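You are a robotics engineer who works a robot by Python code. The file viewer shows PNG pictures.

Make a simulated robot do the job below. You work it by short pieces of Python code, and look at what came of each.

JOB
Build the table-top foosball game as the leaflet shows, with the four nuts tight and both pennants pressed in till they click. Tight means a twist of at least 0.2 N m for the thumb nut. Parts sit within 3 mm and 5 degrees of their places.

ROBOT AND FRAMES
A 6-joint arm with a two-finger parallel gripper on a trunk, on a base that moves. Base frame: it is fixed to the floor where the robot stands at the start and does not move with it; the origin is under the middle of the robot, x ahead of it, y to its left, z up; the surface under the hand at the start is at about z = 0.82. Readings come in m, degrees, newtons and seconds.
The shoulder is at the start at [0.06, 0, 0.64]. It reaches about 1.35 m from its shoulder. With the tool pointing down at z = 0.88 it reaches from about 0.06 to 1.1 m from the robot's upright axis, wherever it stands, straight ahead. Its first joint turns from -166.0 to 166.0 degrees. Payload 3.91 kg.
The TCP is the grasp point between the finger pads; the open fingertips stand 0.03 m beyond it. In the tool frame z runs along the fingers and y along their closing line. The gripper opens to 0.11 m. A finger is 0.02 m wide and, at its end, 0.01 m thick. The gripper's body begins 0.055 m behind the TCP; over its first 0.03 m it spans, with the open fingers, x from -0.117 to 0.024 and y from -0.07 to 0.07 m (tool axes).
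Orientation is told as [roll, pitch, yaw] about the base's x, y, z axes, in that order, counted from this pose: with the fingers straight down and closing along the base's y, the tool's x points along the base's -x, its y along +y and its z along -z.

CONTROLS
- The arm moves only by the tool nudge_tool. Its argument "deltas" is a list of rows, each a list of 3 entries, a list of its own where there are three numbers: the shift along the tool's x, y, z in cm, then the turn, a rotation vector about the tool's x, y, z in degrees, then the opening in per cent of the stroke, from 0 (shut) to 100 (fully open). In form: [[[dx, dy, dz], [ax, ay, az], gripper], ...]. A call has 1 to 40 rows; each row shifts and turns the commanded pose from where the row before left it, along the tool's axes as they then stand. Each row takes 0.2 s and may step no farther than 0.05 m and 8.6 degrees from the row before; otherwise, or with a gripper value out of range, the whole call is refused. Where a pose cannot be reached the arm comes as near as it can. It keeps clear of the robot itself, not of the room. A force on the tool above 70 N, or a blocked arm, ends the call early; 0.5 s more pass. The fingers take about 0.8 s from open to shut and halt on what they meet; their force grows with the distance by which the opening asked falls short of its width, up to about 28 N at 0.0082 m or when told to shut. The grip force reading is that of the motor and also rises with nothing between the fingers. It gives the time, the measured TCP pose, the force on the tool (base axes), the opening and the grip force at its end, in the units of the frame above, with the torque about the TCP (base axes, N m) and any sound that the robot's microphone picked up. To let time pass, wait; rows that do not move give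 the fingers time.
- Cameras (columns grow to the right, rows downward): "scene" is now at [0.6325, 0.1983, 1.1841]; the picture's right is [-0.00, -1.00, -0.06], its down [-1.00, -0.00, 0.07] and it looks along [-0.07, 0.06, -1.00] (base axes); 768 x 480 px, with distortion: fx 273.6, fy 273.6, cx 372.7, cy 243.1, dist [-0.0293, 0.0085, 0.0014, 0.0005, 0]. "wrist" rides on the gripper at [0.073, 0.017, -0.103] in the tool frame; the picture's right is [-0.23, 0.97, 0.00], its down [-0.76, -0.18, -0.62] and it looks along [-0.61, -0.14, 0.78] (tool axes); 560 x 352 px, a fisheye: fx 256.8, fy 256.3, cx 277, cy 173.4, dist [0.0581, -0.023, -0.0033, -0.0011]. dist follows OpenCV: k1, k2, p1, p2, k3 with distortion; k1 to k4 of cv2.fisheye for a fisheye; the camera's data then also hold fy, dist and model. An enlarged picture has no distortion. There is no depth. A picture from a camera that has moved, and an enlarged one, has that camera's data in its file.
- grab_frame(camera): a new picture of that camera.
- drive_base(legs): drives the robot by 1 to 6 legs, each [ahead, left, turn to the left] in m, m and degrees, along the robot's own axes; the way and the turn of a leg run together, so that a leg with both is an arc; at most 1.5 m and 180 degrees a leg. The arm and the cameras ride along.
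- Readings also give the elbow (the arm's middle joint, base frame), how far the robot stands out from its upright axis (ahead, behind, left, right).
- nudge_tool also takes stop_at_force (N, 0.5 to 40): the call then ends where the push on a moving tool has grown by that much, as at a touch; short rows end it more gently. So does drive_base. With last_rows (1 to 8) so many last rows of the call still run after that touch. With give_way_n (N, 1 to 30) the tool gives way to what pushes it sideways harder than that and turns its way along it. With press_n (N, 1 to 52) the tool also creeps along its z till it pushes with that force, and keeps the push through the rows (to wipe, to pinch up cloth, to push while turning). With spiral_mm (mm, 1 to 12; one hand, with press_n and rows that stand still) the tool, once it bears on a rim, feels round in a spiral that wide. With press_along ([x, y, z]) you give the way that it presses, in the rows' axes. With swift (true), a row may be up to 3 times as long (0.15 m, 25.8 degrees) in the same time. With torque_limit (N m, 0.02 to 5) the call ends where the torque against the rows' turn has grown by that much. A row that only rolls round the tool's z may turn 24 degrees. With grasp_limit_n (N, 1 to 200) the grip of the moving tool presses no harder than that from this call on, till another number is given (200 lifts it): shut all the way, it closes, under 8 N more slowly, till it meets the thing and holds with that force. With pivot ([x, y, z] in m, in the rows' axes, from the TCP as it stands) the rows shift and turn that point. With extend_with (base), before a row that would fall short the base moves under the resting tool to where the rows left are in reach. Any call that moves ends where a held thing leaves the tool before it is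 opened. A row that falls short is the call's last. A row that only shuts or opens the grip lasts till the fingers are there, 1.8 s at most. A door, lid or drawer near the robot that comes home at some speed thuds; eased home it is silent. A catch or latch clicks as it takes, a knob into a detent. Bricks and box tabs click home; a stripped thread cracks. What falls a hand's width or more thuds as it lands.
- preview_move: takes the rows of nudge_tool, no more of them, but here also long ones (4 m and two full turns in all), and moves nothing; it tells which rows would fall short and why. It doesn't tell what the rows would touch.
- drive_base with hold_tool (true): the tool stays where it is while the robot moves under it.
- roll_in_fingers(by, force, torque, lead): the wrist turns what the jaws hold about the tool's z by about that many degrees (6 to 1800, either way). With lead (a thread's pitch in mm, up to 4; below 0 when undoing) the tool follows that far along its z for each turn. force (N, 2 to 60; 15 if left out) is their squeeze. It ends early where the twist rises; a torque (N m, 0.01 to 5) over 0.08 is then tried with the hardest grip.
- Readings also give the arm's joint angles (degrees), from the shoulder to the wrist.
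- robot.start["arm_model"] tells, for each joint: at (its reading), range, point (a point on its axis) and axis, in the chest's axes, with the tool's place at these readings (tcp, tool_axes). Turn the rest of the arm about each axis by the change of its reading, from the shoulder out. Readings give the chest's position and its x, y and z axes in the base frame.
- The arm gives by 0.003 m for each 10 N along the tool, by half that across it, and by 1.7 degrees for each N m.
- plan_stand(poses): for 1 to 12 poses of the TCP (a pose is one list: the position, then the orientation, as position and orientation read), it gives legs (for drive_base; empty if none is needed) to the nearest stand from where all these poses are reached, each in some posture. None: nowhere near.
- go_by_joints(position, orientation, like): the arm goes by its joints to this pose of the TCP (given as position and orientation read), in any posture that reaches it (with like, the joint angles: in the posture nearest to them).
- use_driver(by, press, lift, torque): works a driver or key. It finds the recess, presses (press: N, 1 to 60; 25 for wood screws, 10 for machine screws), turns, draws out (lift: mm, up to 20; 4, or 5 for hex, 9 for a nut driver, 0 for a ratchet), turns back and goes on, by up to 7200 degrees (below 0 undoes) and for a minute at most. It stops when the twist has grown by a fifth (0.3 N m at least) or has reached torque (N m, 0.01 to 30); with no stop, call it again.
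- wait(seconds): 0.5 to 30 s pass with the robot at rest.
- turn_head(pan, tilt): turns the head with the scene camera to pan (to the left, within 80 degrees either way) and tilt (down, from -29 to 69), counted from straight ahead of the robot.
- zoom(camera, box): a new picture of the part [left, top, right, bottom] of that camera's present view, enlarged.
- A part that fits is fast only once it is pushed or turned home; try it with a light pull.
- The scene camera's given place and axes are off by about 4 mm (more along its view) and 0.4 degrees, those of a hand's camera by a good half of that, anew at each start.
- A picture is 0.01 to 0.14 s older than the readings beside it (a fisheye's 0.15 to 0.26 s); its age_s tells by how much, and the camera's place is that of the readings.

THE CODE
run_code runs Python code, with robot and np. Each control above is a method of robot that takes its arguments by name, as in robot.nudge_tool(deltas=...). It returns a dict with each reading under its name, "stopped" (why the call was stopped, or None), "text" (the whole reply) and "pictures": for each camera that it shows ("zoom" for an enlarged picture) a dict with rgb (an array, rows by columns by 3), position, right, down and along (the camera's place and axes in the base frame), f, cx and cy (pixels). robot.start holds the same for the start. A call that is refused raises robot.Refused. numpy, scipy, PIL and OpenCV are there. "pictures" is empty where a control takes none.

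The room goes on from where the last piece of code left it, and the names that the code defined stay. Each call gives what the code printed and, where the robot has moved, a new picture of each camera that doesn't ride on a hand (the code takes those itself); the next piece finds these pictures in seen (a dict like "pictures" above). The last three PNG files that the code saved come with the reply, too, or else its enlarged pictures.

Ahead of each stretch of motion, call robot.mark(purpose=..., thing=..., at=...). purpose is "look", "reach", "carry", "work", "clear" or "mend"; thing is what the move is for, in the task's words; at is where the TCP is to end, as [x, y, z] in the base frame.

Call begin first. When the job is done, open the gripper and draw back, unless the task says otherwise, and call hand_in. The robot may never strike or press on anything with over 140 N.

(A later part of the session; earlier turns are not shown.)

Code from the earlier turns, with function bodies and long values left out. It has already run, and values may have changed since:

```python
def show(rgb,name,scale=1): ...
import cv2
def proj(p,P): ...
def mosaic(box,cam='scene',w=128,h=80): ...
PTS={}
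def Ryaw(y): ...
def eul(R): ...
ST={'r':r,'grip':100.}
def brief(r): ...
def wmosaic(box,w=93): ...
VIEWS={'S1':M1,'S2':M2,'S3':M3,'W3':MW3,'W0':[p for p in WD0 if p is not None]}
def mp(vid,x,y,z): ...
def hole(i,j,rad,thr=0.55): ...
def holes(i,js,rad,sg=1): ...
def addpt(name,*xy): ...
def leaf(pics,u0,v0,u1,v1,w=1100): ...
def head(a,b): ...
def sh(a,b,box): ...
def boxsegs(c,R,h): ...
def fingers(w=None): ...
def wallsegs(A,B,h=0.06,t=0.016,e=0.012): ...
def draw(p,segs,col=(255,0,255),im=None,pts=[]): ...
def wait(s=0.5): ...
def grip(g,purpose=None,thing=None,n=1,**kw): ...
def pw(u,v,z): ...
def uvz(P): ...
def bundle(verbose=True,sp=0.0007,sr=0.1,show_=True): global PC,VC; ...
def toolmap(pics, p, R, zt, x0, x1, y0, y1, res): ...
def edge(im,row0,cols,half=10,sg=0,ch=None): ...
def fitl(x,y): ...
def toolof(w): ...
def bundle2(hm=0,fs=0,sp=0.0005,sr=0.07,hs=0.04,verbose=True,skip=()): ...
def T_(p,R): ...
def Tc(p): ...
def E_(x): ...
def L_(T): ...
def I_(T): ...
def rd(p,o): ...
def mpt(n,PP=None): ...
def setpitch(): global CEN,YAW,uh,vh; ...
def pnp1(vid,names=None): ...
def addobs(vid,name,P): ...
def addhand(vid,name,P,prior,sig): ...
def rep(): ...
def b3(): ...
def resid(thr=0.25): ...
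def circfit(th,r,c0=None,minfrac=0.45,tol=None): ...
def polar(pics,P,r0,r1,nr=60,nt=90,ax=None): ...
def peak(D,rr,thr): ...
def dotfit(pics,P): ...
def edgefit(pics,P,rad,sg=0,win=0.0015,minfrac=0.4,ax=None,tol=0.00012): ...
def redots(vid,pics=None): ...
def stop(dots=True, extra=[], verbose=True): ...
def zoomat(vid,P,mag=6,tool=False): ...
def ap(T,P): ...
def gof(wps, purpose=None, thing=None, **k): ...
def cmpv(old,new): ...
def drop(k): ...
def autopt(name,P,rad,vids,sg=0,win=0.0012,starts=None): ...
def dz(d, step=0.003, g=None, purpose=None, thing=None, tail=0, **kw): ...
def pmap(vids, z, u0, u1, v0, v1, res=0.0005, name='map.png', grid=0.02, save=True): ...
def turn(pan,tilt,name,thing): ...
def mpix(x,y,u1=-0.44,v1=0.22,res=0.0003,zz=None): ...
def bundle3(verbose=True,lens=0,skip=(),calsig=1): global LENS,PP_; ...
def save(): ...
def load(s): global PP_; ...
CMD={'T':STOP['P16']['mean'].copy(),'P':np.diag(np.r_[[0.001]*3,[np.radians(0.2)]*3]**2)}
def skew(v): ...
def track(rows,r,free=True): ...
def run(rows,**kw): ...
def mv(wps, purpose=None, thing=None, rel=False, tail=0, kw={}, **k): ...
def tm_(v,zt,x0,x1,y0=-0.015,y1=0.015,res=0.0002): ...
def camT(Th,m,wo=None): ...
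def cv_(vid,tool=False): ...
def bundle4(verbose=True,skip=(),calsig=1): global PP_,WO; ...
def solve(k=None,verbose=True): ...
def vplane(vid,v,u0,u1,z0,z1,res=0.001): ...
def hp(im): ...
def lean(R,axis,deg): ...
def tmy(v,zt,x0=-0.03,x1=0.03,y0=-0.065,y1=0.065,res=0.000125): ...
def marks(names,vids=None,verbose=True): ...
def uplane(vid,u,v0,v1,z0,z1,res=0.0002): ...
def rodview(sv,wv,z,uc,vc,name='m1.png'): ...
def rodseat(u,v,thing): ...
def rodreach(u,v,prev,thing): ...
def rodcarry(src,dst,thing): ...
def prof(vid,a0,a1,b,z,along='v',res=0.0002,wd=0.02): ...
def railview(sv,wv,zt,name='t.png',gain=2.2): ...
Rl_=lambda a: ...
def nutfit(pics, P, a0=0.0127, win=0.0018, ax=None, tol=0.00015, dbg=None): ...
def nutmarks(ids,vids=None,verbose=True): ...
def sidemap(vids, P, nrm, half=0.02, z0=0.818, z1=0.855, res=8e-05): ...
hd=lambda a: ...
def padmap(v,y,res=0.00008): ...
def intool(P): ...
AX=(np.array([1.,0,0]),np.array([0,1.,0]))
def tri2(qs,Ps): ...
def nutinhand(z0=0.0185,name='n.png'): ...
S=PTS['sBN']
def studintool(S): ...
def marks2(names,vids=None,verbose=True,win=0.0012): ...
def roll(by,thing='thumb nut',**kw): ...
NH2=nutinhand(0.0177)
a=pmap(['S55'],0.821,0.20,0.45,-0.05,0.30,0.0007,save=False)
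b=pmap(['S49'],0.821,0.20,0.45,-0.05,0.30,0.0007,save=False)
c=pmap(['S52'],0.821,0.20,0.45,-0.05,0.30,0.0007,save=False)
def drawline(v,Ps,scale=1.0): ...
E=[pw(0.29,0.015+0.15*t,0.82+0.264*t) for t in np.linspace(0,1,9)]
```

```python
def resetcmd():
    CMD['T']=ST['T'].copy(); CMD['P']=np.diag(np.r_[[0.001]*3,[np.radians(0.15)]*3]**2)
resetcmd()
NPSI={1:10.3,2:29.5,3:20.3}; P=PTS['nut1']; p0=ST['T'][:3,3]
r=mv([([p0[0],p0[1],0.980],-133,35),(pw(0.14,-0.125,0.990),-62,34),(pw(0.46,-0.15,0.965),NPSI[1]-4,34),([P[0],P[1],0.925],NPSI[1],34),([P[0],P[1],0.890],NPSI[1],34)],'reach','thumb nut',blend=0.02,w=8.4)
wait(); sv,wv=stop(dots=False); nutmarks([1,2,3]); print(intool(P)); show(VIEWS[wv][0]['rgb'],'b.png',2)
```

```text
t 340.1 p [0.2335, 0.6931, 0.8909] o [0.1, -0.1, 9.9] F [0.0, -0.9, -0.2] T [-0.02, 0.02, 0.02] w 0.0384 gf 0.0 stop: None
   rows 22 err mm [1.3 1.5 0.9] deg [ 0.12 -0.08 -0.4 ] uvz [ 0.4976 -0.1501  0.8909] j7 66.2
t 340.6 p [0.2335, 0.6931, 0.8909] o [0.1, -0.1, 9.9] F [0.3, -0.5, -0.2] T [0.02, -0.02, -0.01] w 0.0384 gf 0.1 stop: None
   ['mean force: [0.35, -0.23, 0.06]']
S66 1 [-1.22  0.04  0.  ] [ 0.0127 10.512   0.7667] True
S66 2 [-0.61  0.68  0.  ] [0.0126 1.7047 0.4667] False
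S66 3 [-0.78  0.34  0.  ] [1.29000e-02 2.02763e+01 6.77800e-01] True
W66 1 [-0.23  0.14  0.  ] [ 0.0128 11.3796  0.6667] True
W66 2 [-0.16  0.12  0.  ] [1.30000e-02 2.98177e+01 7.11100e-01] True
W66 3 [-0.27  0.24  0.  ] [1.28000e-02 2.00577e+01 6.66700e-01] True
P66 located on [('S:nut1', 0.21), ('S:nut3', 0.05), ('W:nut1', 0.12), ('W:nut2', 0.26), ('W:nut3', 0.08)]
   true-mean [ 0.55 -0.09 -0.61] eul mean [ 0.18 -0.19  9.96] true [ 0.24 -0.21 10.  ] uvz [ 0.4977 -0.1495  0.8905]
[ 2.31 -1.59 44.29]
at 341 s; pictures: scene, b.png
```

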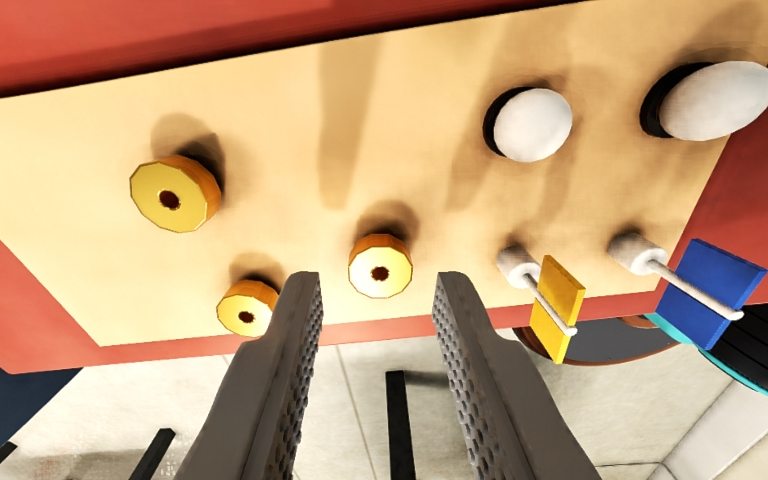

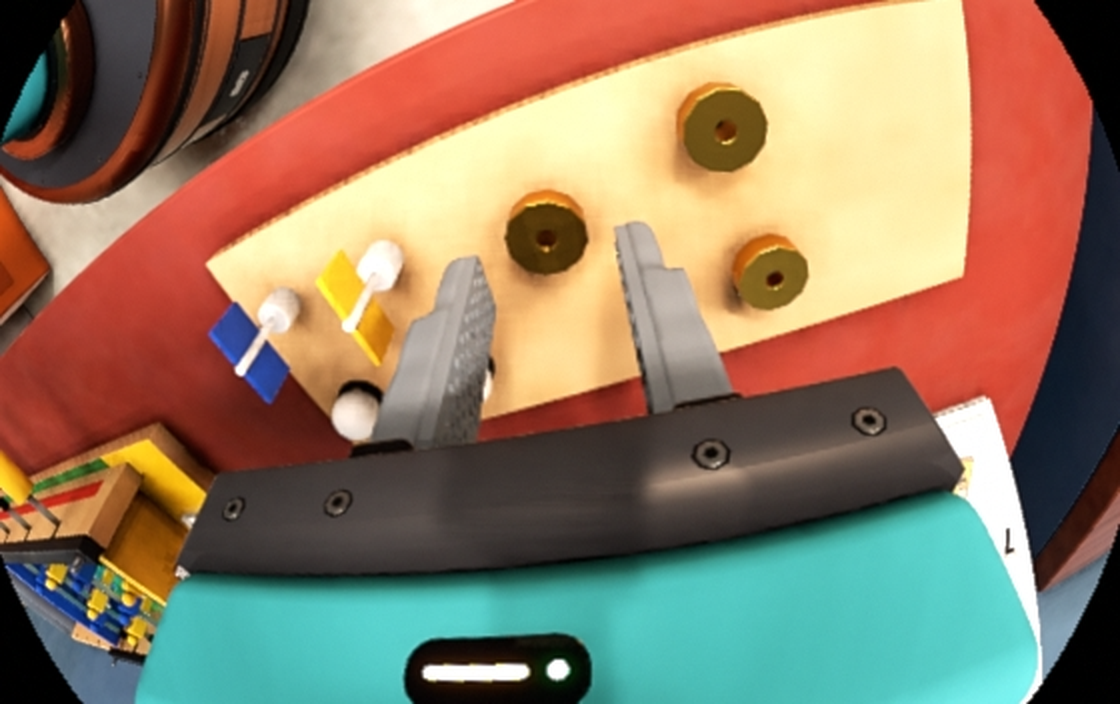

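```python
VIEWS[sv]+=mosaic([470,50,768,380]); VIEWS[wv]+=wmosaic([95,105,260,230])
print(uvz(CMD['T'][:3,3]),eul(CMD['T'][:3,:3]))
def blendcmd(a=0.5):
    CMD['T'][:3,3]+=a*(ST['T'][:3,3]-CMD['T'][:3,3])
blendcmd(0.4)
r=mv([([P[0],P[1],P[2]+0.0182],NPSI[1]+0.2,34)],'reach','thumb nut',v=0.015,vend=0.006)
wait(); sv,wv=stop(dots=False); nutmarks([1,2,3]); print(intool(P)); show(VIEWS[wv][0]['rgb'],'b.png',1)
```

```text
[ 0.4972 -0.1501  0.8908] [ 0.06342597 -0.03090777 10.15284962]
t 341.8 p [0.2324, 0.6912, 0.8643] o [0.1, -0.1, 10.3] F [0.0, -0.7, -0.5] T [0.04, 0.02, -0.02] w 0.0384 gf 0.0 stop: None
   rows 3 err mm [ 0.2 -0.4 -0.1] deg [ 0.12 -0.08 -0.2 ] uvz [ 0.4961 -0.1517  0.8643] j7 65.7
t 342.3 p [0.2323, 0.6912, 0.8643] o [0.1, -0.1, 10.3] F [-0.7, 0.0, -0.8] T [-0.02, 0.01, -0.01] w 0.0384 gf 0.0 stop: None
   ['mean force: [0.05, -0.22, -0.31]']
S67 1 [-0.41 -0.11  0.  ] [ 0.0127 10.4695  0.7111] True
S67 2 [0.58 0.38 0.  ] [1.25000e-02 2.96591e+01 5.00000e-01] False
S67 3 [ 0.03 -0.12  0.  ] [1.29000e-02 2.00875e+01 7.44400e-01] True
W67 1 [ 0.24 -0.11  0.  ] [ 0.0128 10.3945  0.6778] True
W67 2 [0.65 0.06 0.  ] [1.28000e-02 2.96546e+01 6.66700e-01] True
W67 3 [ 0.21 -0.1   0.  ] [1.28000e-02 1.96188e+01 6.44400e-01] True
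P67 located on [('S:nut1', 0.15), ('S:nut3', 0.12), ('W:nut1', 0.04), ('W:nut2', 0.4), ('W:nut3', 0.09)]
   true-mean [-0.05  0.12 -0.29] eul mean [ 0.12 -0.15 10.42] true [ 0.18 -0.2  10.52] uvz [ 0.4963 -0.1518  0.8635]
[ 0.14  0.22 17.25]
at 342 s; pictures: scene, b.png
```

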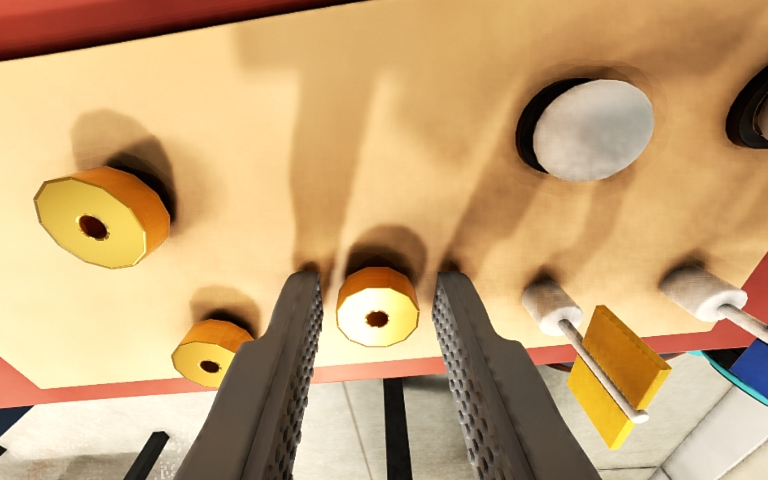

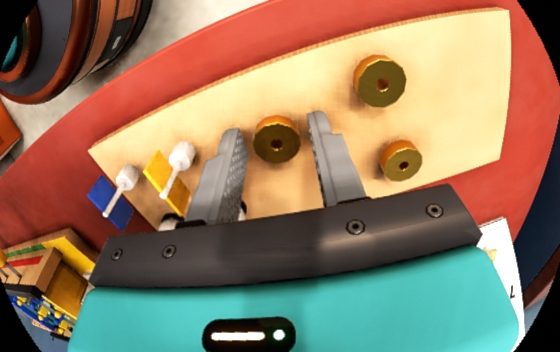

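```python
VIEWS[sv]+=mosaic([500,60,768,460]); VIEWS[wv]+=wmosaic([80,125,240,240])
r=grip(0,'reach','thumb nut'); S=PTS['sBF']; PS=NPSI[1]+0.2
if 0.022<r['grip_width']<0.027:
    r=mv([([P[0],P[1],0.905],PS,0),(pw(0.45,-0.14,0.985),PS,0),(pw(-0.13,0.09,0.990),PS,0),([S[0],S[1],0.978],PS,0)],'carry','thumb nut',blend=0.025)
    wait(); sv,wv=stop(verbose=False); marks2(['sBF','bH']); NH=nutinhand(0.0173); print(intool(S)); studintool(S)
    show(VIEWS[wv][0]['rgb'],'b.png',2)
```

```text
t 343.0 p [0.2321, 0.6913, 0.8647] o [0.1, -0.1, 10.3] F [1.0, 0.7, 0.7] T [0.03, -0.01, -0.01] w 0.0247 gf 27.7 stop: None
   ['mean force: [0.12, -0.2, -0.25]']
t 348.3 p [0.6831, 0.1265, 0.9775] o [0.1, -0.1, 10.3] F [1.0, -0.1, -0.7] T [-0.04, 0.01, 0.0] w 0.0242 gf 27.9 stop: None
   rows 21 err mm [-2.9 -0.1 -0.5] deg [ 0.12 -0.08 -0.2 ] uvz [-0.1792  0.1052  0.9775] j7 1.0
t 348.8 p [0.683, 0.1266, 0.9775] o [0.1, -0.1, 10.3] F [0.4, 0.4, 0.0] T [-0.01, 0.01, -0.01] w 0.0242 gf 27.8 stop: None
   ['mean force: [0.04, 0.09, -0.64]']
P68 located on [('S:B3c', 0.08), ('S:sBF', 0.04), ('S:bH', 0.06)]
   true-mean [0.91 0.19 0.17] eul mean [ 0.13 -0.09 10.41] true [ 0.07 -0.08 10.54] uvz [-0.1793  0.107   0.9774]
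   S68 [ 0.34 -0.08 17.3 ] 12.62 8.4 0.54
   W68 [ 0.64 -0.13 17.3 ] 12.95 8.4 0.54
   nut in hand [ 0.53 -0.12 17.48] [0.03, 0.03]
[-1.03 -0.65 57.12]
   S68 [-0.98 -0.68 57.12] [0.002  0.9222]
at 349 s; pictures: scene, n.png, b.png
```

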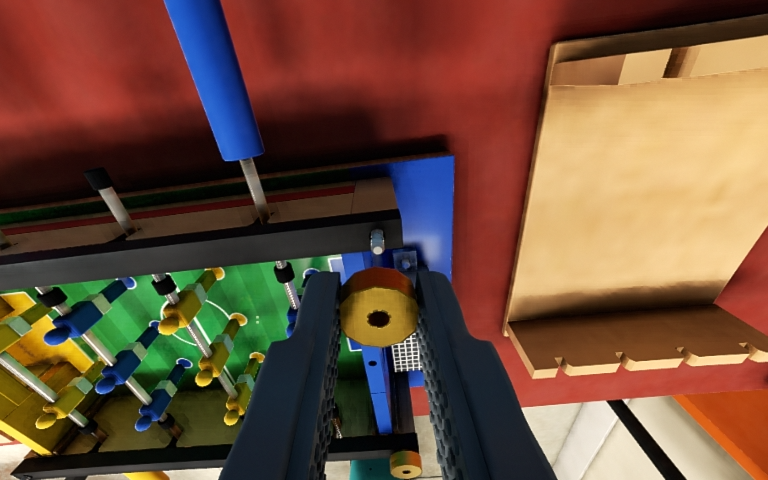

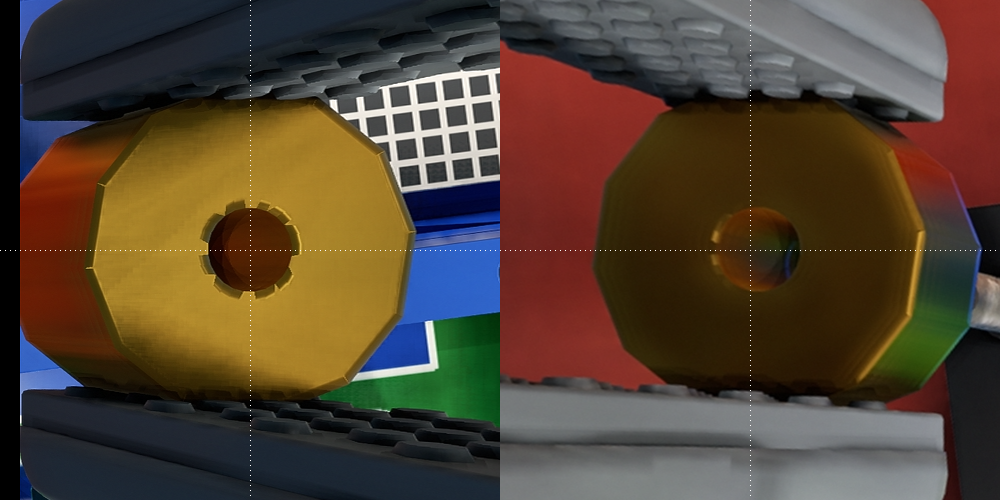

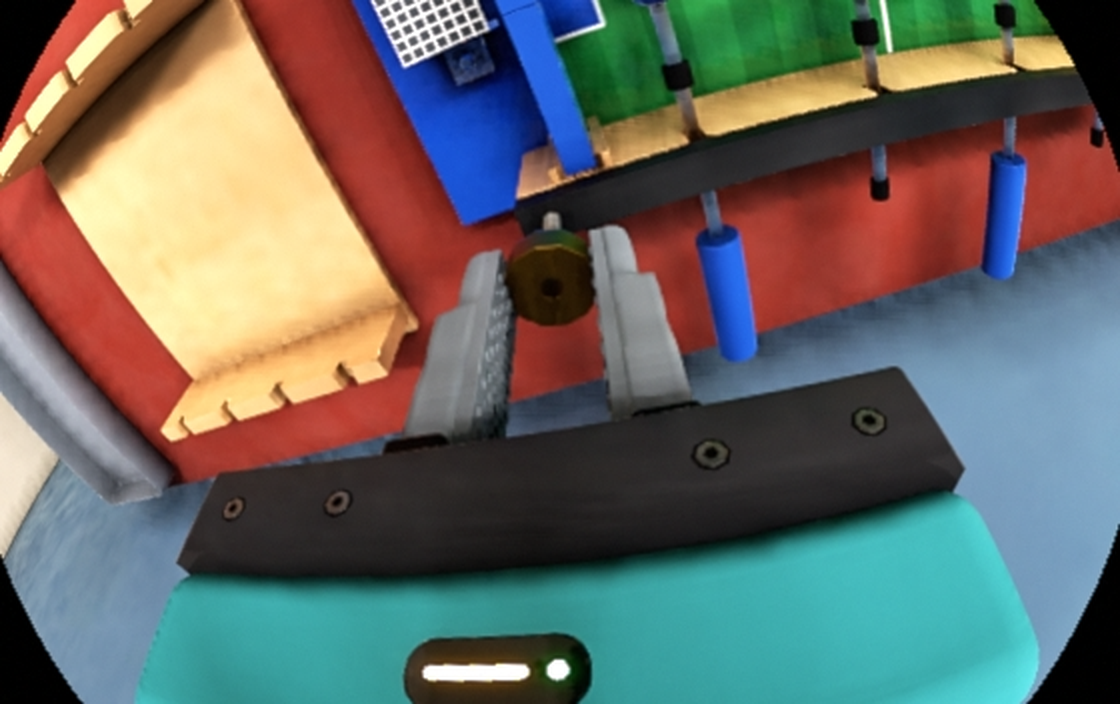

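```python
def setnut(S,NH,PS,marks_):
    print(uvz(CMD['T'][:3,3]),uvz(ST['T'][:3,3]),eul(CMD['T'][:3,:3]))
    blendcmd(0.4)
    off=Ryaw(PS)@np.array([NH[0],NH[1],0]); TG=np.array([S[0]-off[0],S[1]-off[1],0]); zc=S[2]+NH[2]+0.0142
    r=mv([(TG+[0,0,0.965],PS,0),(TG+[0,0,zc-0.0105],PS,0)],'carry','thumb nut',v=0.005,vend=0.0007,blend=0.004,kw=dict(stop_at_force=4))
    wait(); stop(verbose=False); marks2(marks_); print(intool(S),'zc',zc); return nutinhand(NH[2])
NH2=setnut(S,NH,PS,['bH'])
```

```text
[-0.18    0.1067  0.9778] [-0.1793  0.107   0.9774] [ 0.02322356 -0.02514997 10.42211236]
t 350.8 p [0.6841, 0.1268, 0.9511] o [0.1, -0.1, 10.3] F [-0.2, -0.7, 0.2] T [0.01, 0.02, -0.01] w 0.0242 gf 27.8 stop: stopped in row 8: the force on the tool changed by as much as was asked; the commanded pose now lies on the row's line, as far along as the tool got
   ["stopped in row 8: the force on the tool changed by as much as was asked; the commanded pose now lies on the row's line, as far along as the tool got"]
   rows 11 err mm [-2.4  0.   9.6] deg [ 0.12 -0.08 -0.2 ] uvz [-0.1792  0.1062  0.9511] j7 0.9
t 351.4 p [0.6842, 0.1268, 0.9511] o [0.1, -0.1, 10.3] F [-1.1, 0.9, -0.9] T [-0.03, 0.0, -0.02] w 0.0242 gf 28.1 stop: None
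   ['mean force: [0.15, -0.14, -0.44]']
P69 located on [('S:B3c', 0.02), ('S:bH', 0.0)]
   true-mean [0.05 0.04 0.52] eul mean [ 0.09 -0.08 10.4 ] true [ 0.1  -0.07 10.4 ] uvz [-0.1799  0.1072  0.952 ]
[-8.000e-01 -1.000e-02  3.166e+01] zc 0.9520007263103774
   S69 [ 0.52 -0.06 17.48] 12.66 8.4 0.51
   W69 [ 0.52 -0.16 17.48] 12.97 8.5 0.56
   nut in hand [ 0.52 -0.11 17.48] [0.05, 0.05]
at 351 s; pictures: scene, n.png
```

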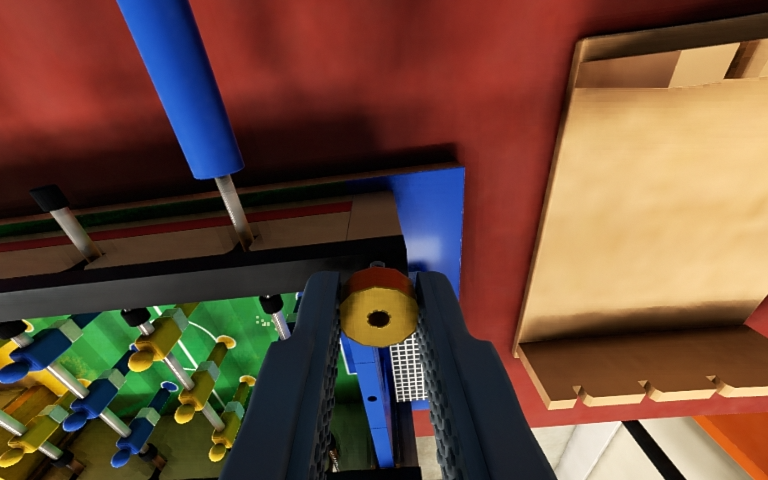

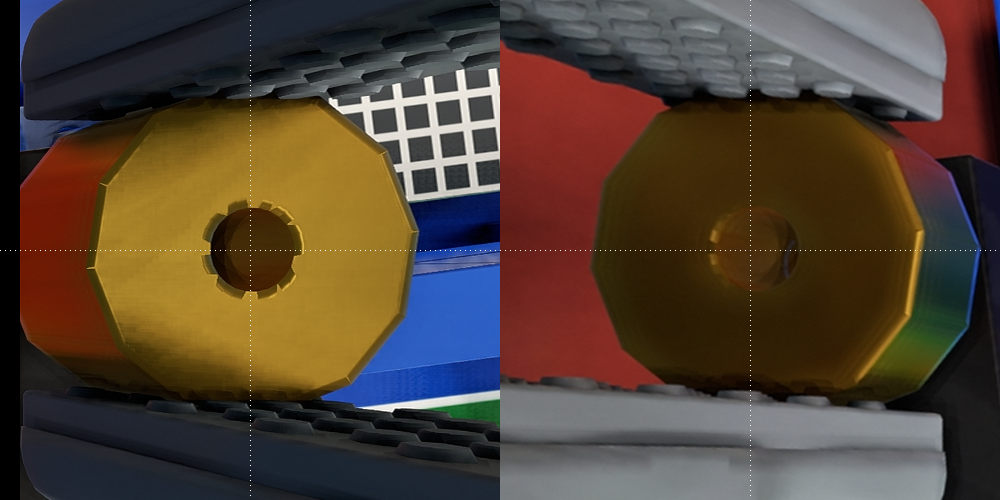

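```python
robot.mark(purpose='carry',thing='thumb nut',at=[round(float(S[0]),4),round(float(S[1]),4),0.9437])
r=run([[[-0.13,0.01,-0.02],[0,0,0],0]]+[[[0,0,0.15],[0,0,0],0]]*7,stop_at_force=4)
wait(); stop(verbose=False); marks2(['bH']); print(intool(S)); NH2=nutinhand(NH[2])
```

```text
t 353.0 p [0.6859, 0.1251, 0.9484] o [0.2, 0.0, 10.3] F [-1.2, 1.0, -2.9] T [0.02, 0.08, -0.02] w 0.0242 gf 27.9 stop: stopped in row 6: the force on the tool changed by as much as was asked; the commanded pose now lies on the row's line, as far along as the tool got
   ["stopped in row 6: the force on the tool changed by as much as was asked; the commanded pose now lies on the row's line, as far along as the tool got"]
t 353.6 p [0.686, 0.1251, 0.9485] o [0.2, 0.1, 10.4] F [-3.7, 2.0, -0.3] T [0.03, 0.09, 0.0] w 0.0242 gf 28.4 stop: None
   ['mean force: [-2.29, 1.72, -1.04]']
P70 located on [('S:B3c', 0.02), ('S:bH', 0.01)]
   true-mean [-0.14  0.13  0.51] eul mean [ 0.24  0.09 10.46] true [ 0.23  0.09 10.42] uvz [-0.1807  0.1084  0.9495]
[ 0.43  0.52 29.23]
   S70 [ 0.54 -0.06 17.48] 12.67 8.5 0.59
   W70 [ 0.52 -0.15 17.48] 12.97 8.5 0.56
   nut in hand [ 0.53 -0.1  17.47] [0.04, 0.04]
at 354 s; pictures: scene, n.png
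```

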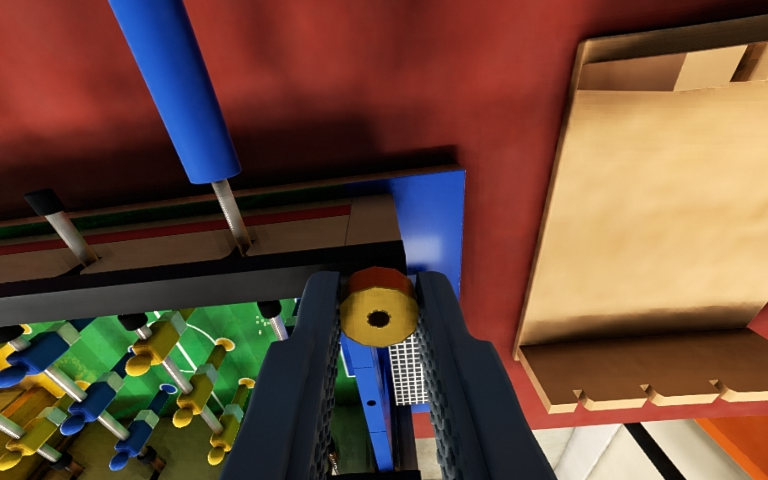

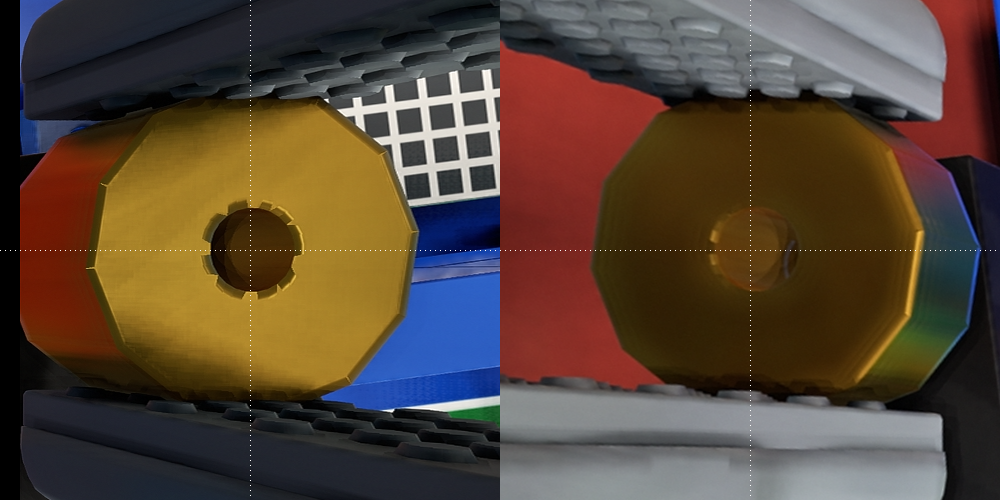

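```python
def trel(d): return (ST['T'][:3,:3].T@np.array(d)*100).tolist()
robot.mark(purpose='carry',thing='thumb nut',at=[round(float(S[0]),4),round(float(S[1]),4),0.9437])
r=run([[trel([-0.0005,0.0005,-0.001]),[0,0,0],0]]+[[[0,0,0.12],[0,0,0],0]]*6,stop_at_force=6)
wait(); stop(verbose=False); marks2(['bH']); print(intool(S)); NH2=nutinhand(NH[2])
```

```text
t 355.4 p [0.6872, 0.1264, 0.9439] o [0.1, 0.0, 10.4] F [-0.9, -1.4, -1.0] T [-0.02, 0.01, -0.02] w 0.0242 gf 28.1 stop: stopped in row 7: the force on the tool changed by as much as was asked; the commanded pose now lies on the row's line, as far along as the tool got
   ["stopped in row 7: the force on the tool changed by as much as was asked; the commanded pose now lies on the row's line, as far along as the tool got"]
t 355.9 p [0.6872, 0.1264, 0.9439] o [0.2, -0.1, 10.5] F [0.1, -0.9, -2.5] T [-0.01, 0.03, -0.03] w 0.0242 gf 28.3 stop: None
   ['mean force: [-0.17, -1.19, -1.74]']
P71 located on [('S:B3c', 0.05), ('S:Y3b', 0.11), ('S:bH', 0.06)]
   true-mean [-0.35  0.03  0.33] eul mean [ 0.13 -0.07 10.47] true [ 0.05 -0.08 10.41] uvz [-0.18    0.1084  0.9443]
[ 0.4  -0.06 23.94]
   S71 [ 0.6  -0.05 17.48] 12.64 8.4 0.53
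   W71 [ 0.66 -0.17 17.48] 12.97 8.3 0.53
   nut in hand [ 0.64 -0.11 17.51] [0.06, 0.06]
at 356 s; pictures: scene, n.png
```

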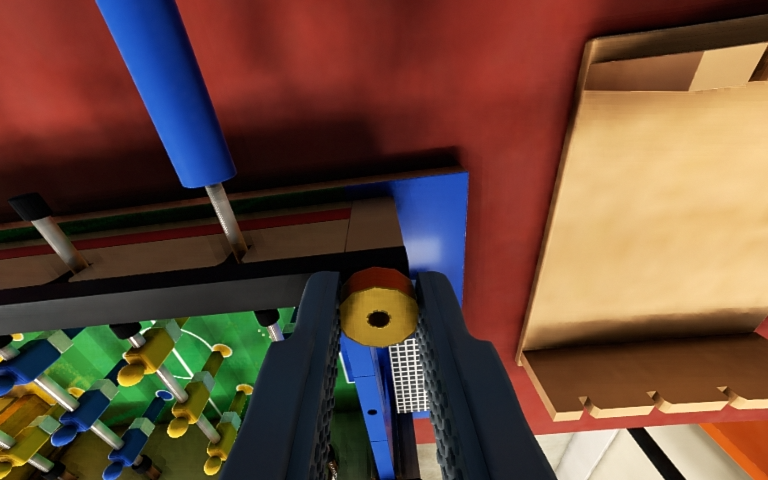

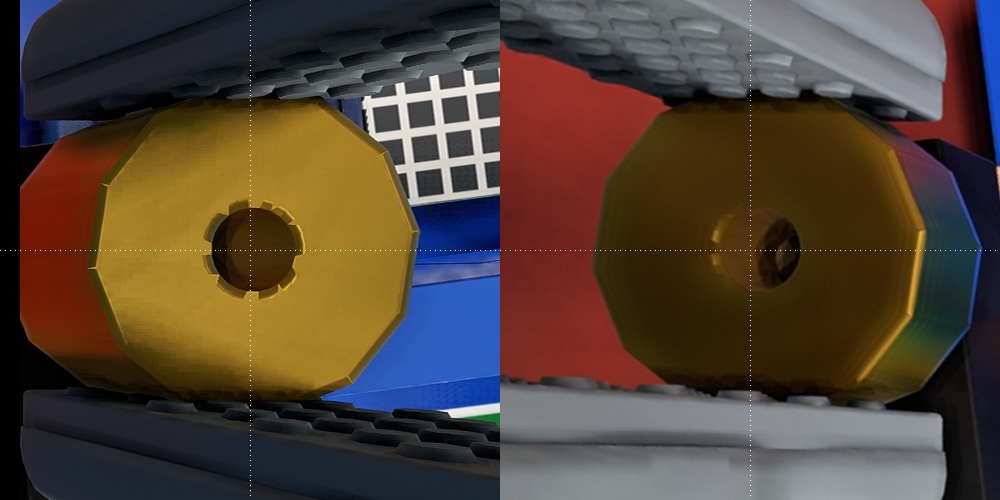

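```python
r=roll(1800,force=15,torque=0.3,lead=0.85)
sv,wv=stop(verbose=False); marks2(['bH']); print(intool(S)); NH2=nutinhand(0.0170); print('nut top z',ap(ST['T'],NH2), uvz(ap(ST['T'],NH2)))
```

```text
t 422.3 p [0.6866, 0.1259, 0.9412] o [-0.3, -0.5, -140.1] F [0.7, -0.1, 0.6] T [-0.04, 0.03, -0.01] w 0.0385 gf 0.1 stop: None
   ['mean force: [0.42, -0.34, -0.33]', 'fingers rolled: 1230.0', 'strokes: 8']
{'stopped': None, 'time': 422.3, 'position': [0.6866, 0.1259, 0.9412], 'orientation': [-0.3, -0.5, -140.1], 'force': [0.7, -0.1, 0.6], 'mean force': [0.42, -0.34, -0.33], 'torque': [-0.04, 0.03, -0.01], 'grip_width': 0.0385, 'grip_force': 0.1, 'joint angles': [-11.4, 4.5, 0.0, 98.5, -0.1, 77.3, 151.5], 'elbow': [0.1468, 0.0187, 1.228], 'robot x, y, heading': [0.0021, 0.0012, -0.0], 'stands out': [0.78, 0.305, 0.305, 0.305], 'chest position': [0.0617, 0.0002, 0.6387], 'chest axes': [[1.0, 0.0, -0.0034], [0.0, 1.0, -0.0005], [0.0034, 0.0005, 1.0]], 'head pan, tilt': [0.0, 30.1], 'fingers rolled': 1230.0, 'strokes': 8}
P72 located on [('S:Y3a', 0.09), ('S:Y3b', 0.09), ('W:Y2b', 0.07), ('W:B3c', 0.08), ('W:Y3c', 0.04), ('W:B2a', 0.17)]
   true-mean [-0.49  0.43 -0.29] eul mean [  -0.24   -0.55 -140.05] true [  -0.25   -0.52 -140.09] uvz [-0.1801  0.1077  0.9405]
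[ 0.52  0.09 20.16]
   S72 [-0.88 -0.2  17.  ] 12.81 7.3 0.89
   W72 [ 0.83  0.   17.  ] 12.86 7.4 0.88
   nut in hand [ 0.16 -0.18 18.11] [0.02, 0.02]
nut top z [0.68561875 0.12653496 0.92237192] [-0.1799  0.1076  0.9224]
at 422 s; pictures: scene, n.png
```

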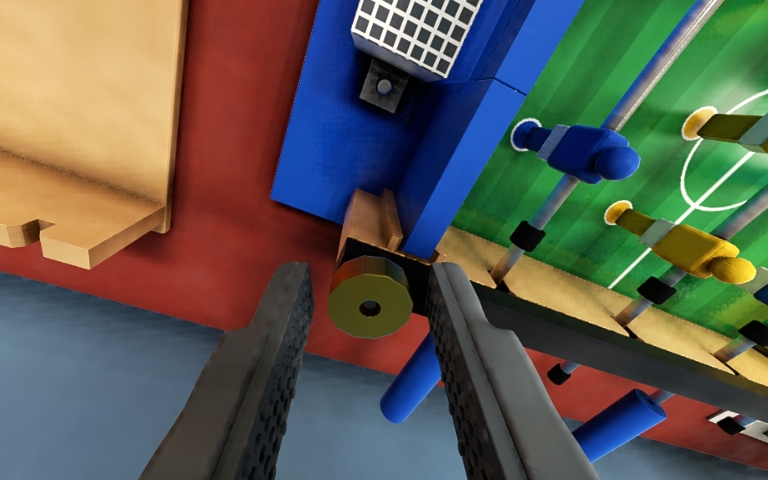

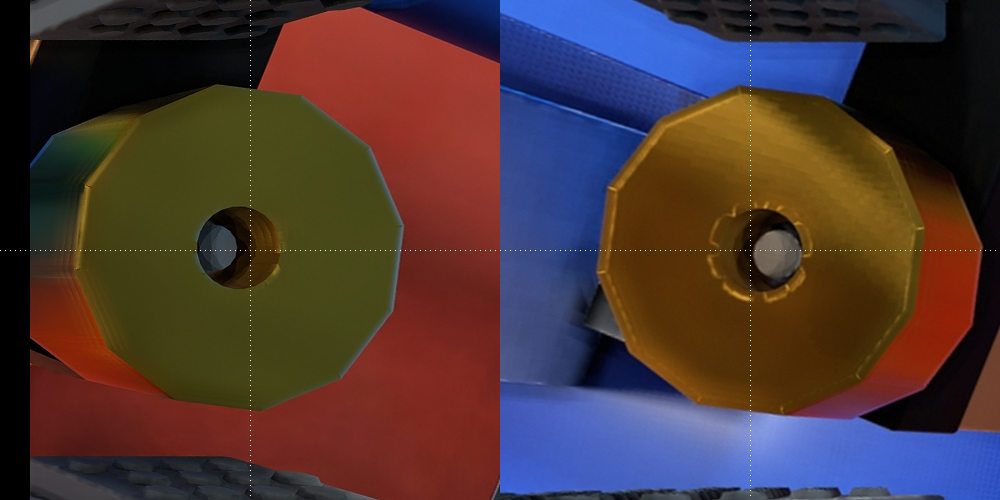

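```python
r=roll(360,force=15,torque=0.3,lead=0.85)
sv,wv=stop(verbose=False); marks2(['bH']); print(intool(S)); NH2=nutinhand(0.0177); print('nut top z',ap(ST['T'],NH2), uvz(ap(ST['T'],NH2)))
```

```text
t 448.9 p [0.6847, 0.1254, 0.9401] o [-0.1, -0.3, -140.0] F [-0.1, 1.0, -0.1] T [-0.03, -0.02, -0.03] w 0.0385 gf 0.1 stop: None
   ['mean force: [0.41, -0.41, -0.02]', 'fingers rolled: 360.0', 'strokes: 3']
{'stopped': None, 'time': 448.9, 'position': [0.6847, 0.1254, 0.9401], 'orientation': [-0.1, -0.3, -140.0], 'force': [-0.1, 1.0, -0.1], 'mean force': [0.41, -0.41, -0.02], 'torque': [-0.03, -0.02, -0.03], 'grip_width': 0.0385, 'grip_force': 0.1, 'joint angles': [-11.4, 4.4, 0.0, 98.7, 0.0, 77.0, 151.4], 'elbow': [0.1517, 0.0177, 1.2273], 'robot x, y, heading': [0.0021, 0.0012, -0.0], 'stands out': [0.779, 0.305, 0.305, 0.305], 'chest position': [0.0617, 0.0002, 0.6387], 'chest axes': [[1.0, 0.0, -0.0033], [0.0, 1.0, -0.0005], [0.0033, 0.0005, 1.0]], 'head pan, tilt': [0.0, 30.1], 'fingers rolled': 360.0, 'strokes': 3}
P73 located on [('S:Y3a', 0.11), ('S:Y3b', 0.12), ('S:B2a', 0.09), ('W:Y2b', 0.1), ('W:B3c', 0.11), ('W:Y3c', 0.04), ('W:B2a', 0.13)]
   true-mean [-0.52  0.45 -0.42] eul mean [-1.1000e-01 -2.9000e-01 -1.3993e+02] true [  -0.18   -0.27 -139.97] uvz [-0.1797  0.1073  0.9395]
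[ 0.67  0.57 19.23]
   S73 [ 0.3   0.34 17.7 ] 13.02 0.5 0.94
   W73 [ 0.36  0.41 17.7 ] 13.01 0.5 0.82
   nut in hand [ 0.33  0.37 17.74] [0.03, 0.03]
nut top z [0.68567167 0.1264851  0.92180123] [-0.18    0.1076  0.9218]
at 449 s; pictures: scene, n.png
```

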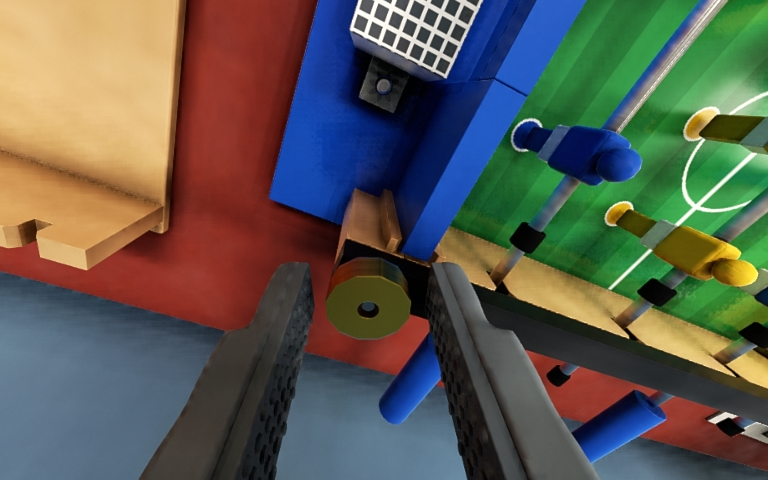

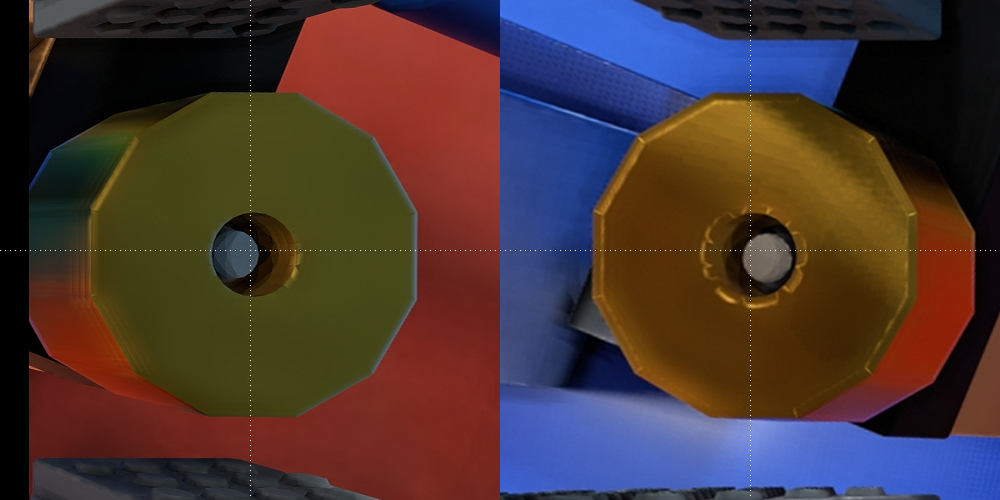

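```python
def tipdepth(n,ztop,zt):
    qs=[];Ps=[];Pn=[];ims=[]
    for v in('S%d'%n,'W%d'%n):
        c=cv_(v,True)
        best=None
        for x in np.arange(-0.0012,0.0013,0.0004):
          for y in (-0.0004,0,0.0004):
            f=edgefit(c,np.array([x,y,zt]),0.002,0,0.0004,0.3,ax=AX)
            if f and abs(f[1]-0.002)<0.00015 and (best is None or f[2]>best[2]): best=f
        fn=max([f for f in [nutfit(c,np.array([0,0,ztop]),win=wn,ax=AX) for wn in(0.001,0.002)] if f],key=lambda f:f[3])
        print('  ',v,best and (np.round(best[0]*1e3,2),round(best[1]*1e3,2),round(best[2],2)),np.round(fn[0]*1e3,2))
        qs.append(c[0]);Ps.append(best[0] if best else None);Pn.append(fn[0])
    N,_=tri2(qs,Pn)
    if all(p is not None for p in Ps):
        X,e=tri2(qs,Ps);print(n,'tip',np.round(X*1e3,2),e,'top',np.round(N*1e3,2),'depth',round((X[2]-N[2])*1e3,2))
tipdepth(65,0.0163,0.0178); tipdepth(72,0.0181,0.0202); tipdepth(73,0.0177,0.0192)
print(ST['r']['text'])
```

```text
S65 (array([-0.19, -0.33, 17.8 ]), np.float64(1.96), np.float64(0.93)) [-0.05 -0.32 16.3 ]
   W65 (array([ 0.06, -0.27, 17.8 ]), np.float64(1.97), np.float64(0.91)) [-0.03 -0.28 16.3 ]
65 tip [-0.04 -0.31 17.97] [0.02, 0.02] top [-0.04 -0.3  16.32] depth 1.65
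   S72 (array([-0.07, -0.18, 20.2 ]), np.float64(1.98), np.float64(0.77)) [ 0.16 -0.21 18.1 ]
   W72 (array([ 0.29, -0.15, 20.2 ]), np.float64(1.97), np.float64(0.91)) [ 0.17 -0.15 18.1 ]
72 tip [ 0.15 -0.18 20.44] [0.0, 0.0] top [ 0.17 -0.18 18.11] depth 2.33
   S73 (array([ 0.14,  0.33, 19.2 ]), np.float64(1.96), np.float64(0.84)) [ 0.3   0.34 17.7 ]
   W73 (array([ 0.45,  0.4 , 19.2 ]), np.float64(1.98), np.float64(1.0)) [ 0.36  0.41 17.7 ]
73 tip [ 0.33  0.35 19.41] [0.02, 0.02] top [ 0.33  0.37 17.74] depth 1.67
time: 448.9
position: [0.6847, 0.1254, 0.9401]
orientation: [-0.1, -0.3, -140.0]
force: [-0.1, 1.0, -0.1]
mean force: [0.41, -0.41, -0.02]
torque: [-0.03, -0.02, -0.03]
grip_width: 0.0385
grip_force: 0.1
joint angles: [-11.4, 4.4, 0.0, 98.7, 0.0, 77.0, 151.4]
elbow: [0.1517, 0.0177, 1.2273]
robot x, y, heading: [0.0021, 0.0012, -0.0]
stands out: [0.779, 0.305, 0.305, 0.305]
chest position: [0.0617, 0.0002, 0.6387]
chest axes: [[1.0, 0.0, -0.0033], [0.0, 1.0, -0.0005], [0.0033, 0.0005, 1.0]]
head pan, tilt: [0.0, 30.1]
fingers rolled: 360.0
strokes: 3
at 449 s; pictures: none, as the robot has not moved
```

```python
robot.mark(purpose='work',thing='thumb nut',at=ST['r']['position'])
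r=robot.nudge_tool(deltas=[[[0,0,0],[0,0,0],0.0]]); ST['r']=r; ST['grip']=0; brief(r)
r=robot.nudge_tool(deltas=[[[0,0,0],[0,0,1.2],0.0]]*13,torque_limit=0.3); ST['r']=r; brief(r); print(r['joint angles'])
sv,wv=stop(verbose=False); NH2=nutinhand(0.0177)
```

```text
t 449.5 p [0.685, 0.125, 0.94] o [-0.1, -0.3, -140.0] F [0.7, -0.6, 1.0] T [-0.01, 0.03, -0.04] w 0.0252 gf 27.9 stop: None
   ['mean force: [0.34, -0.17, 0.43]']
t 452.0 p [0.685, 0.125, 0.94] o [-0.1, -0.7, -148.6] F [0.6, 0.3, -0.6] T [0.05, 0.0, -0.21] w 0.0242 gf 28.1 stop: stopped in row 9: the torque grew by the amount asked; the commanded pose is now the measured one
   ['stopped in row 9: the torque grew by the amount asked; the commanded pose is now the measured one']
[-11.4, 4.6, 0.0, 98.6, -0.1, 77.3, 160.0]
   S74 [ 0.44 -0.22 17.7 ] 13.13 -7.8 0.63
   W74 [ 0.43 -0.26 17.7 ] 12.94 -7.8 0.58
   nut in hand [ 0.43 -0.24 17.69] [0.02, 0.02]
at 452 s; pictures: scene, n.png
```

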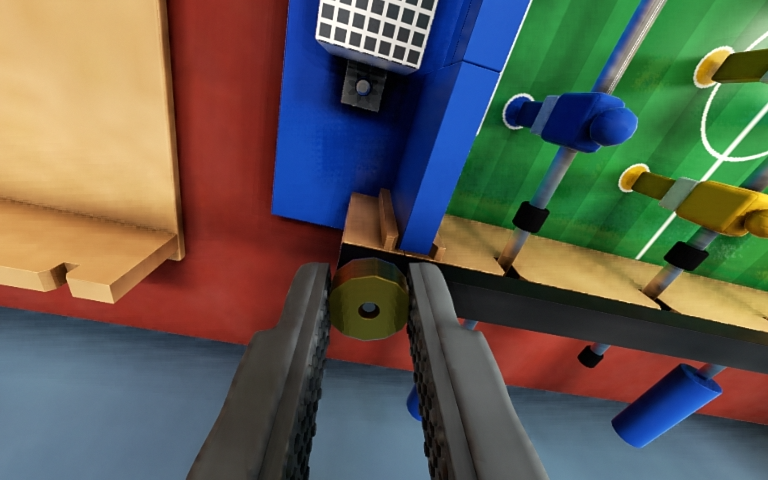

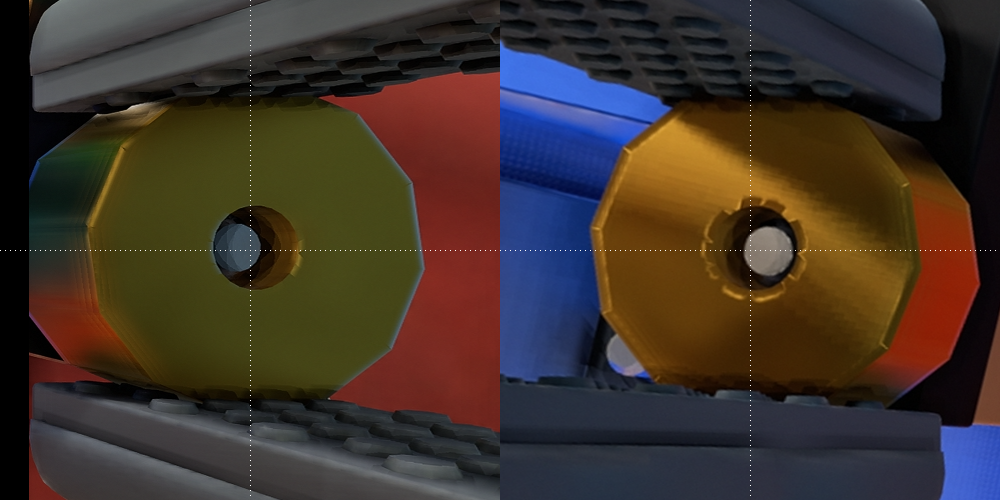

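```python
print([l for l in ST['r']['text'].split('\n') if 'allow' in l])
robot.mark(purpose='work',thing='thumb nut',at=ST['r']['position'])
r=robot.nudge_tool(deltas=[[[0,0,0],[0,0,1.0],0.0]]*4,torque_limit=0.3); ST['r']=r; brief(r); print(r['joint angles'])
sv,wv=stop(verbose=False,dots=False); NH2=nutinhand(0.0177)
```

```text
["joints allow a turn about the tool's z of: [10.0, -330.0]"]
t 453.0 p [0.6851, 0.125, 0.94] o [-0.2, -0.7, -149.4] F [0.2, 0.6, 0.1] T [0.02, -0.03, -0.24] w 0.0242 gf 28.5 stop: stopped in row 4: the torque grew by the amount asked; the commanded pose is now the measured one
   ['stopped in row 4: the torque grew by the amount asked; the commanded pose is now the measured one']
[-11.4, 4.6, 0.0, 98.5, -0.1, 77.4, 160.8]
   S75 [ 0.44 -0.21 17.7 ] 13.14 -8.0 0.64
   W75 [ 0.39 -0.33 17.7 ] 12.92 -7.4 0.49
   nut in hand [ 0.41 -0.27 17.66] [0.06, 0.06]
at 453 s; pictures: scene, n.png
```

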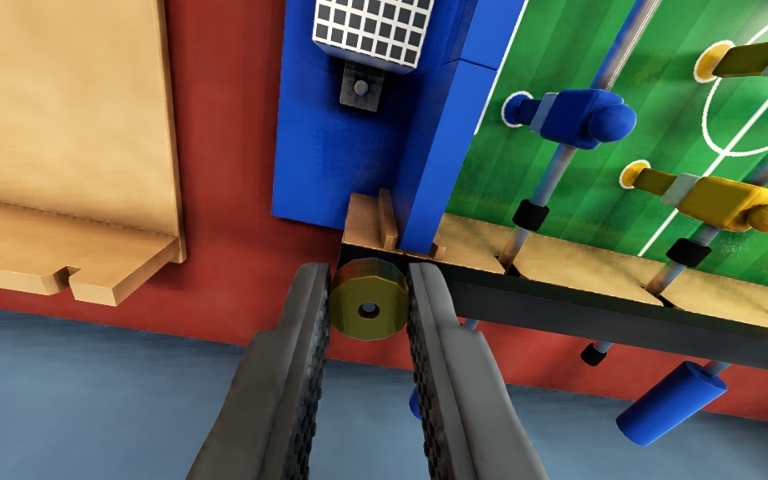

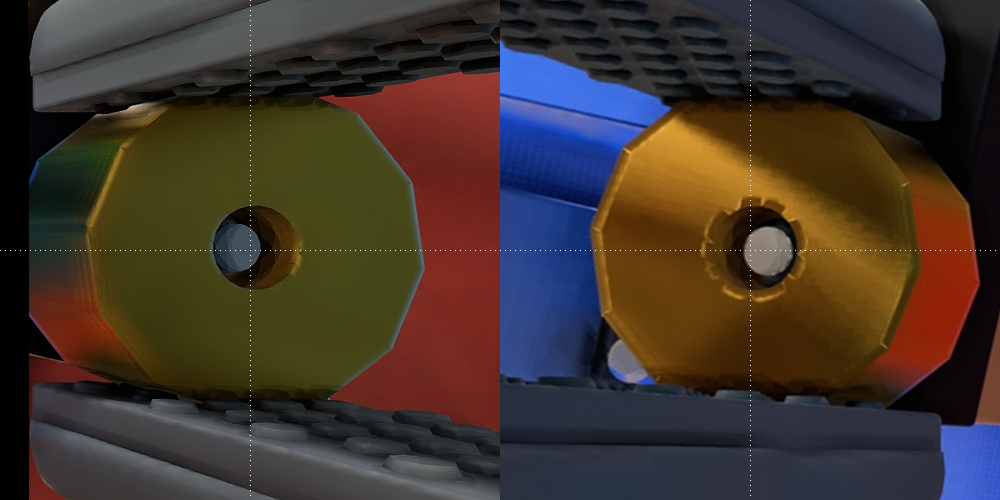

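```python
robot.mark(purpose='work',thing='thumb nut',at=ST['r']['position'])
r=robot.nudge_tool(deltas=[[[0,0,0],[0,0,0.6],0.0]]+[[[0,0,0],[0,0,0],0.0]]*2,torque_limit=0.7); ST['r']=r; brief(r); print(r['joint angles'])
sv,wv=stop(verbose=False,dots=False); NH2=nutinhand(0.0177)
```

```text
t 453.6 p [0.6851, 0.125, 0.94] o [-0.2, -0.7, -149.3] F [-1.2, -0.1, 0.4] T [-0.04, -0.09, 0.09] w 0.0242 gf 27.9 stop: None
   ['mean force: [-0.32, 0.09, 0.73]']
[-11.4, 4.6, 0.0, 98.5, -0.1, 77.4, 160.7]
   S76 [ 0.45 -0.22 17.7 ] 13.13 -7.9 0.66
   W76 [ 0.39 -0.44 17.7 ] 12.9 -6.9 0.41
   nut in hand [ 0.42 -0.32 17.65] [0.11, 0.11]
at 454 s; pictures: scene, n.png
```

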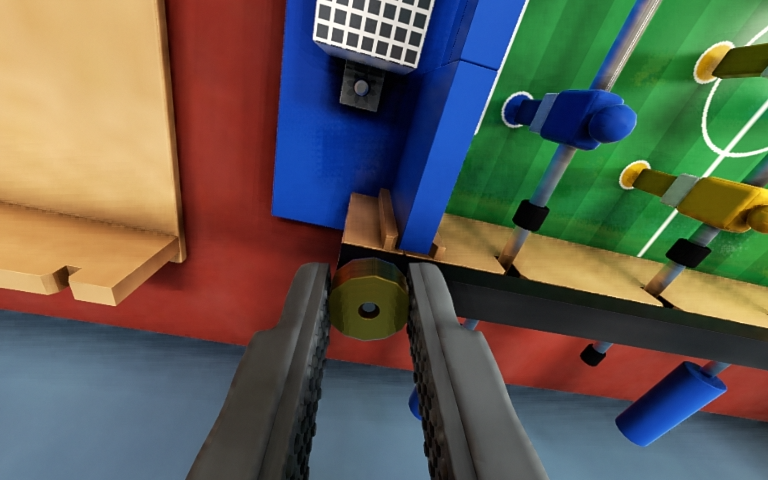

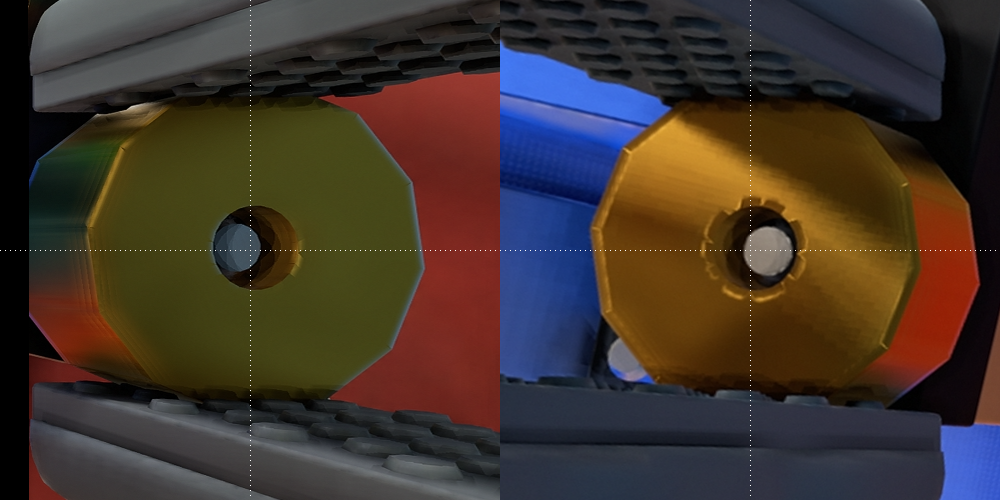

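```python
r=robot.nudge_tool(deltas=[[[0,0,0],[0,0,0.55],0.0]]+[[[0,0,0],[0,0,0],0.0]]*3,torque_limit=0.6); ST['r']=r; brief(r); print(r['joint angles'])
sv,wv=stop(verbose=False,dots=True); NH2=nutinhand(0.0177)
```

```text
t 454.5 p [0.6851, 0.125, 0.94] o [-0.2, -0.7, -149.5] F [-0.6, 1.0, -0.1] T [0.0, -0.01, 0.2] w 0.0242 gf 28.2 stop: None
   ['mean force: [-0.28, -0.17, 0.93]']
[-11.4, 4.6, 0.0, 98.5, 0.0, 77.4, 160.9]
   S77 [ 0.44 -0.21 17.7 ] 13.14 -7.8 0.64
   W77 [ 0.39 -0.33 17.7 ] 12.92 -7.4 0.51
   nut in hand [ 0.41 -0.27 17.66] [0.06, 0.06]
at 455 s; pictures: scene, n.png
```

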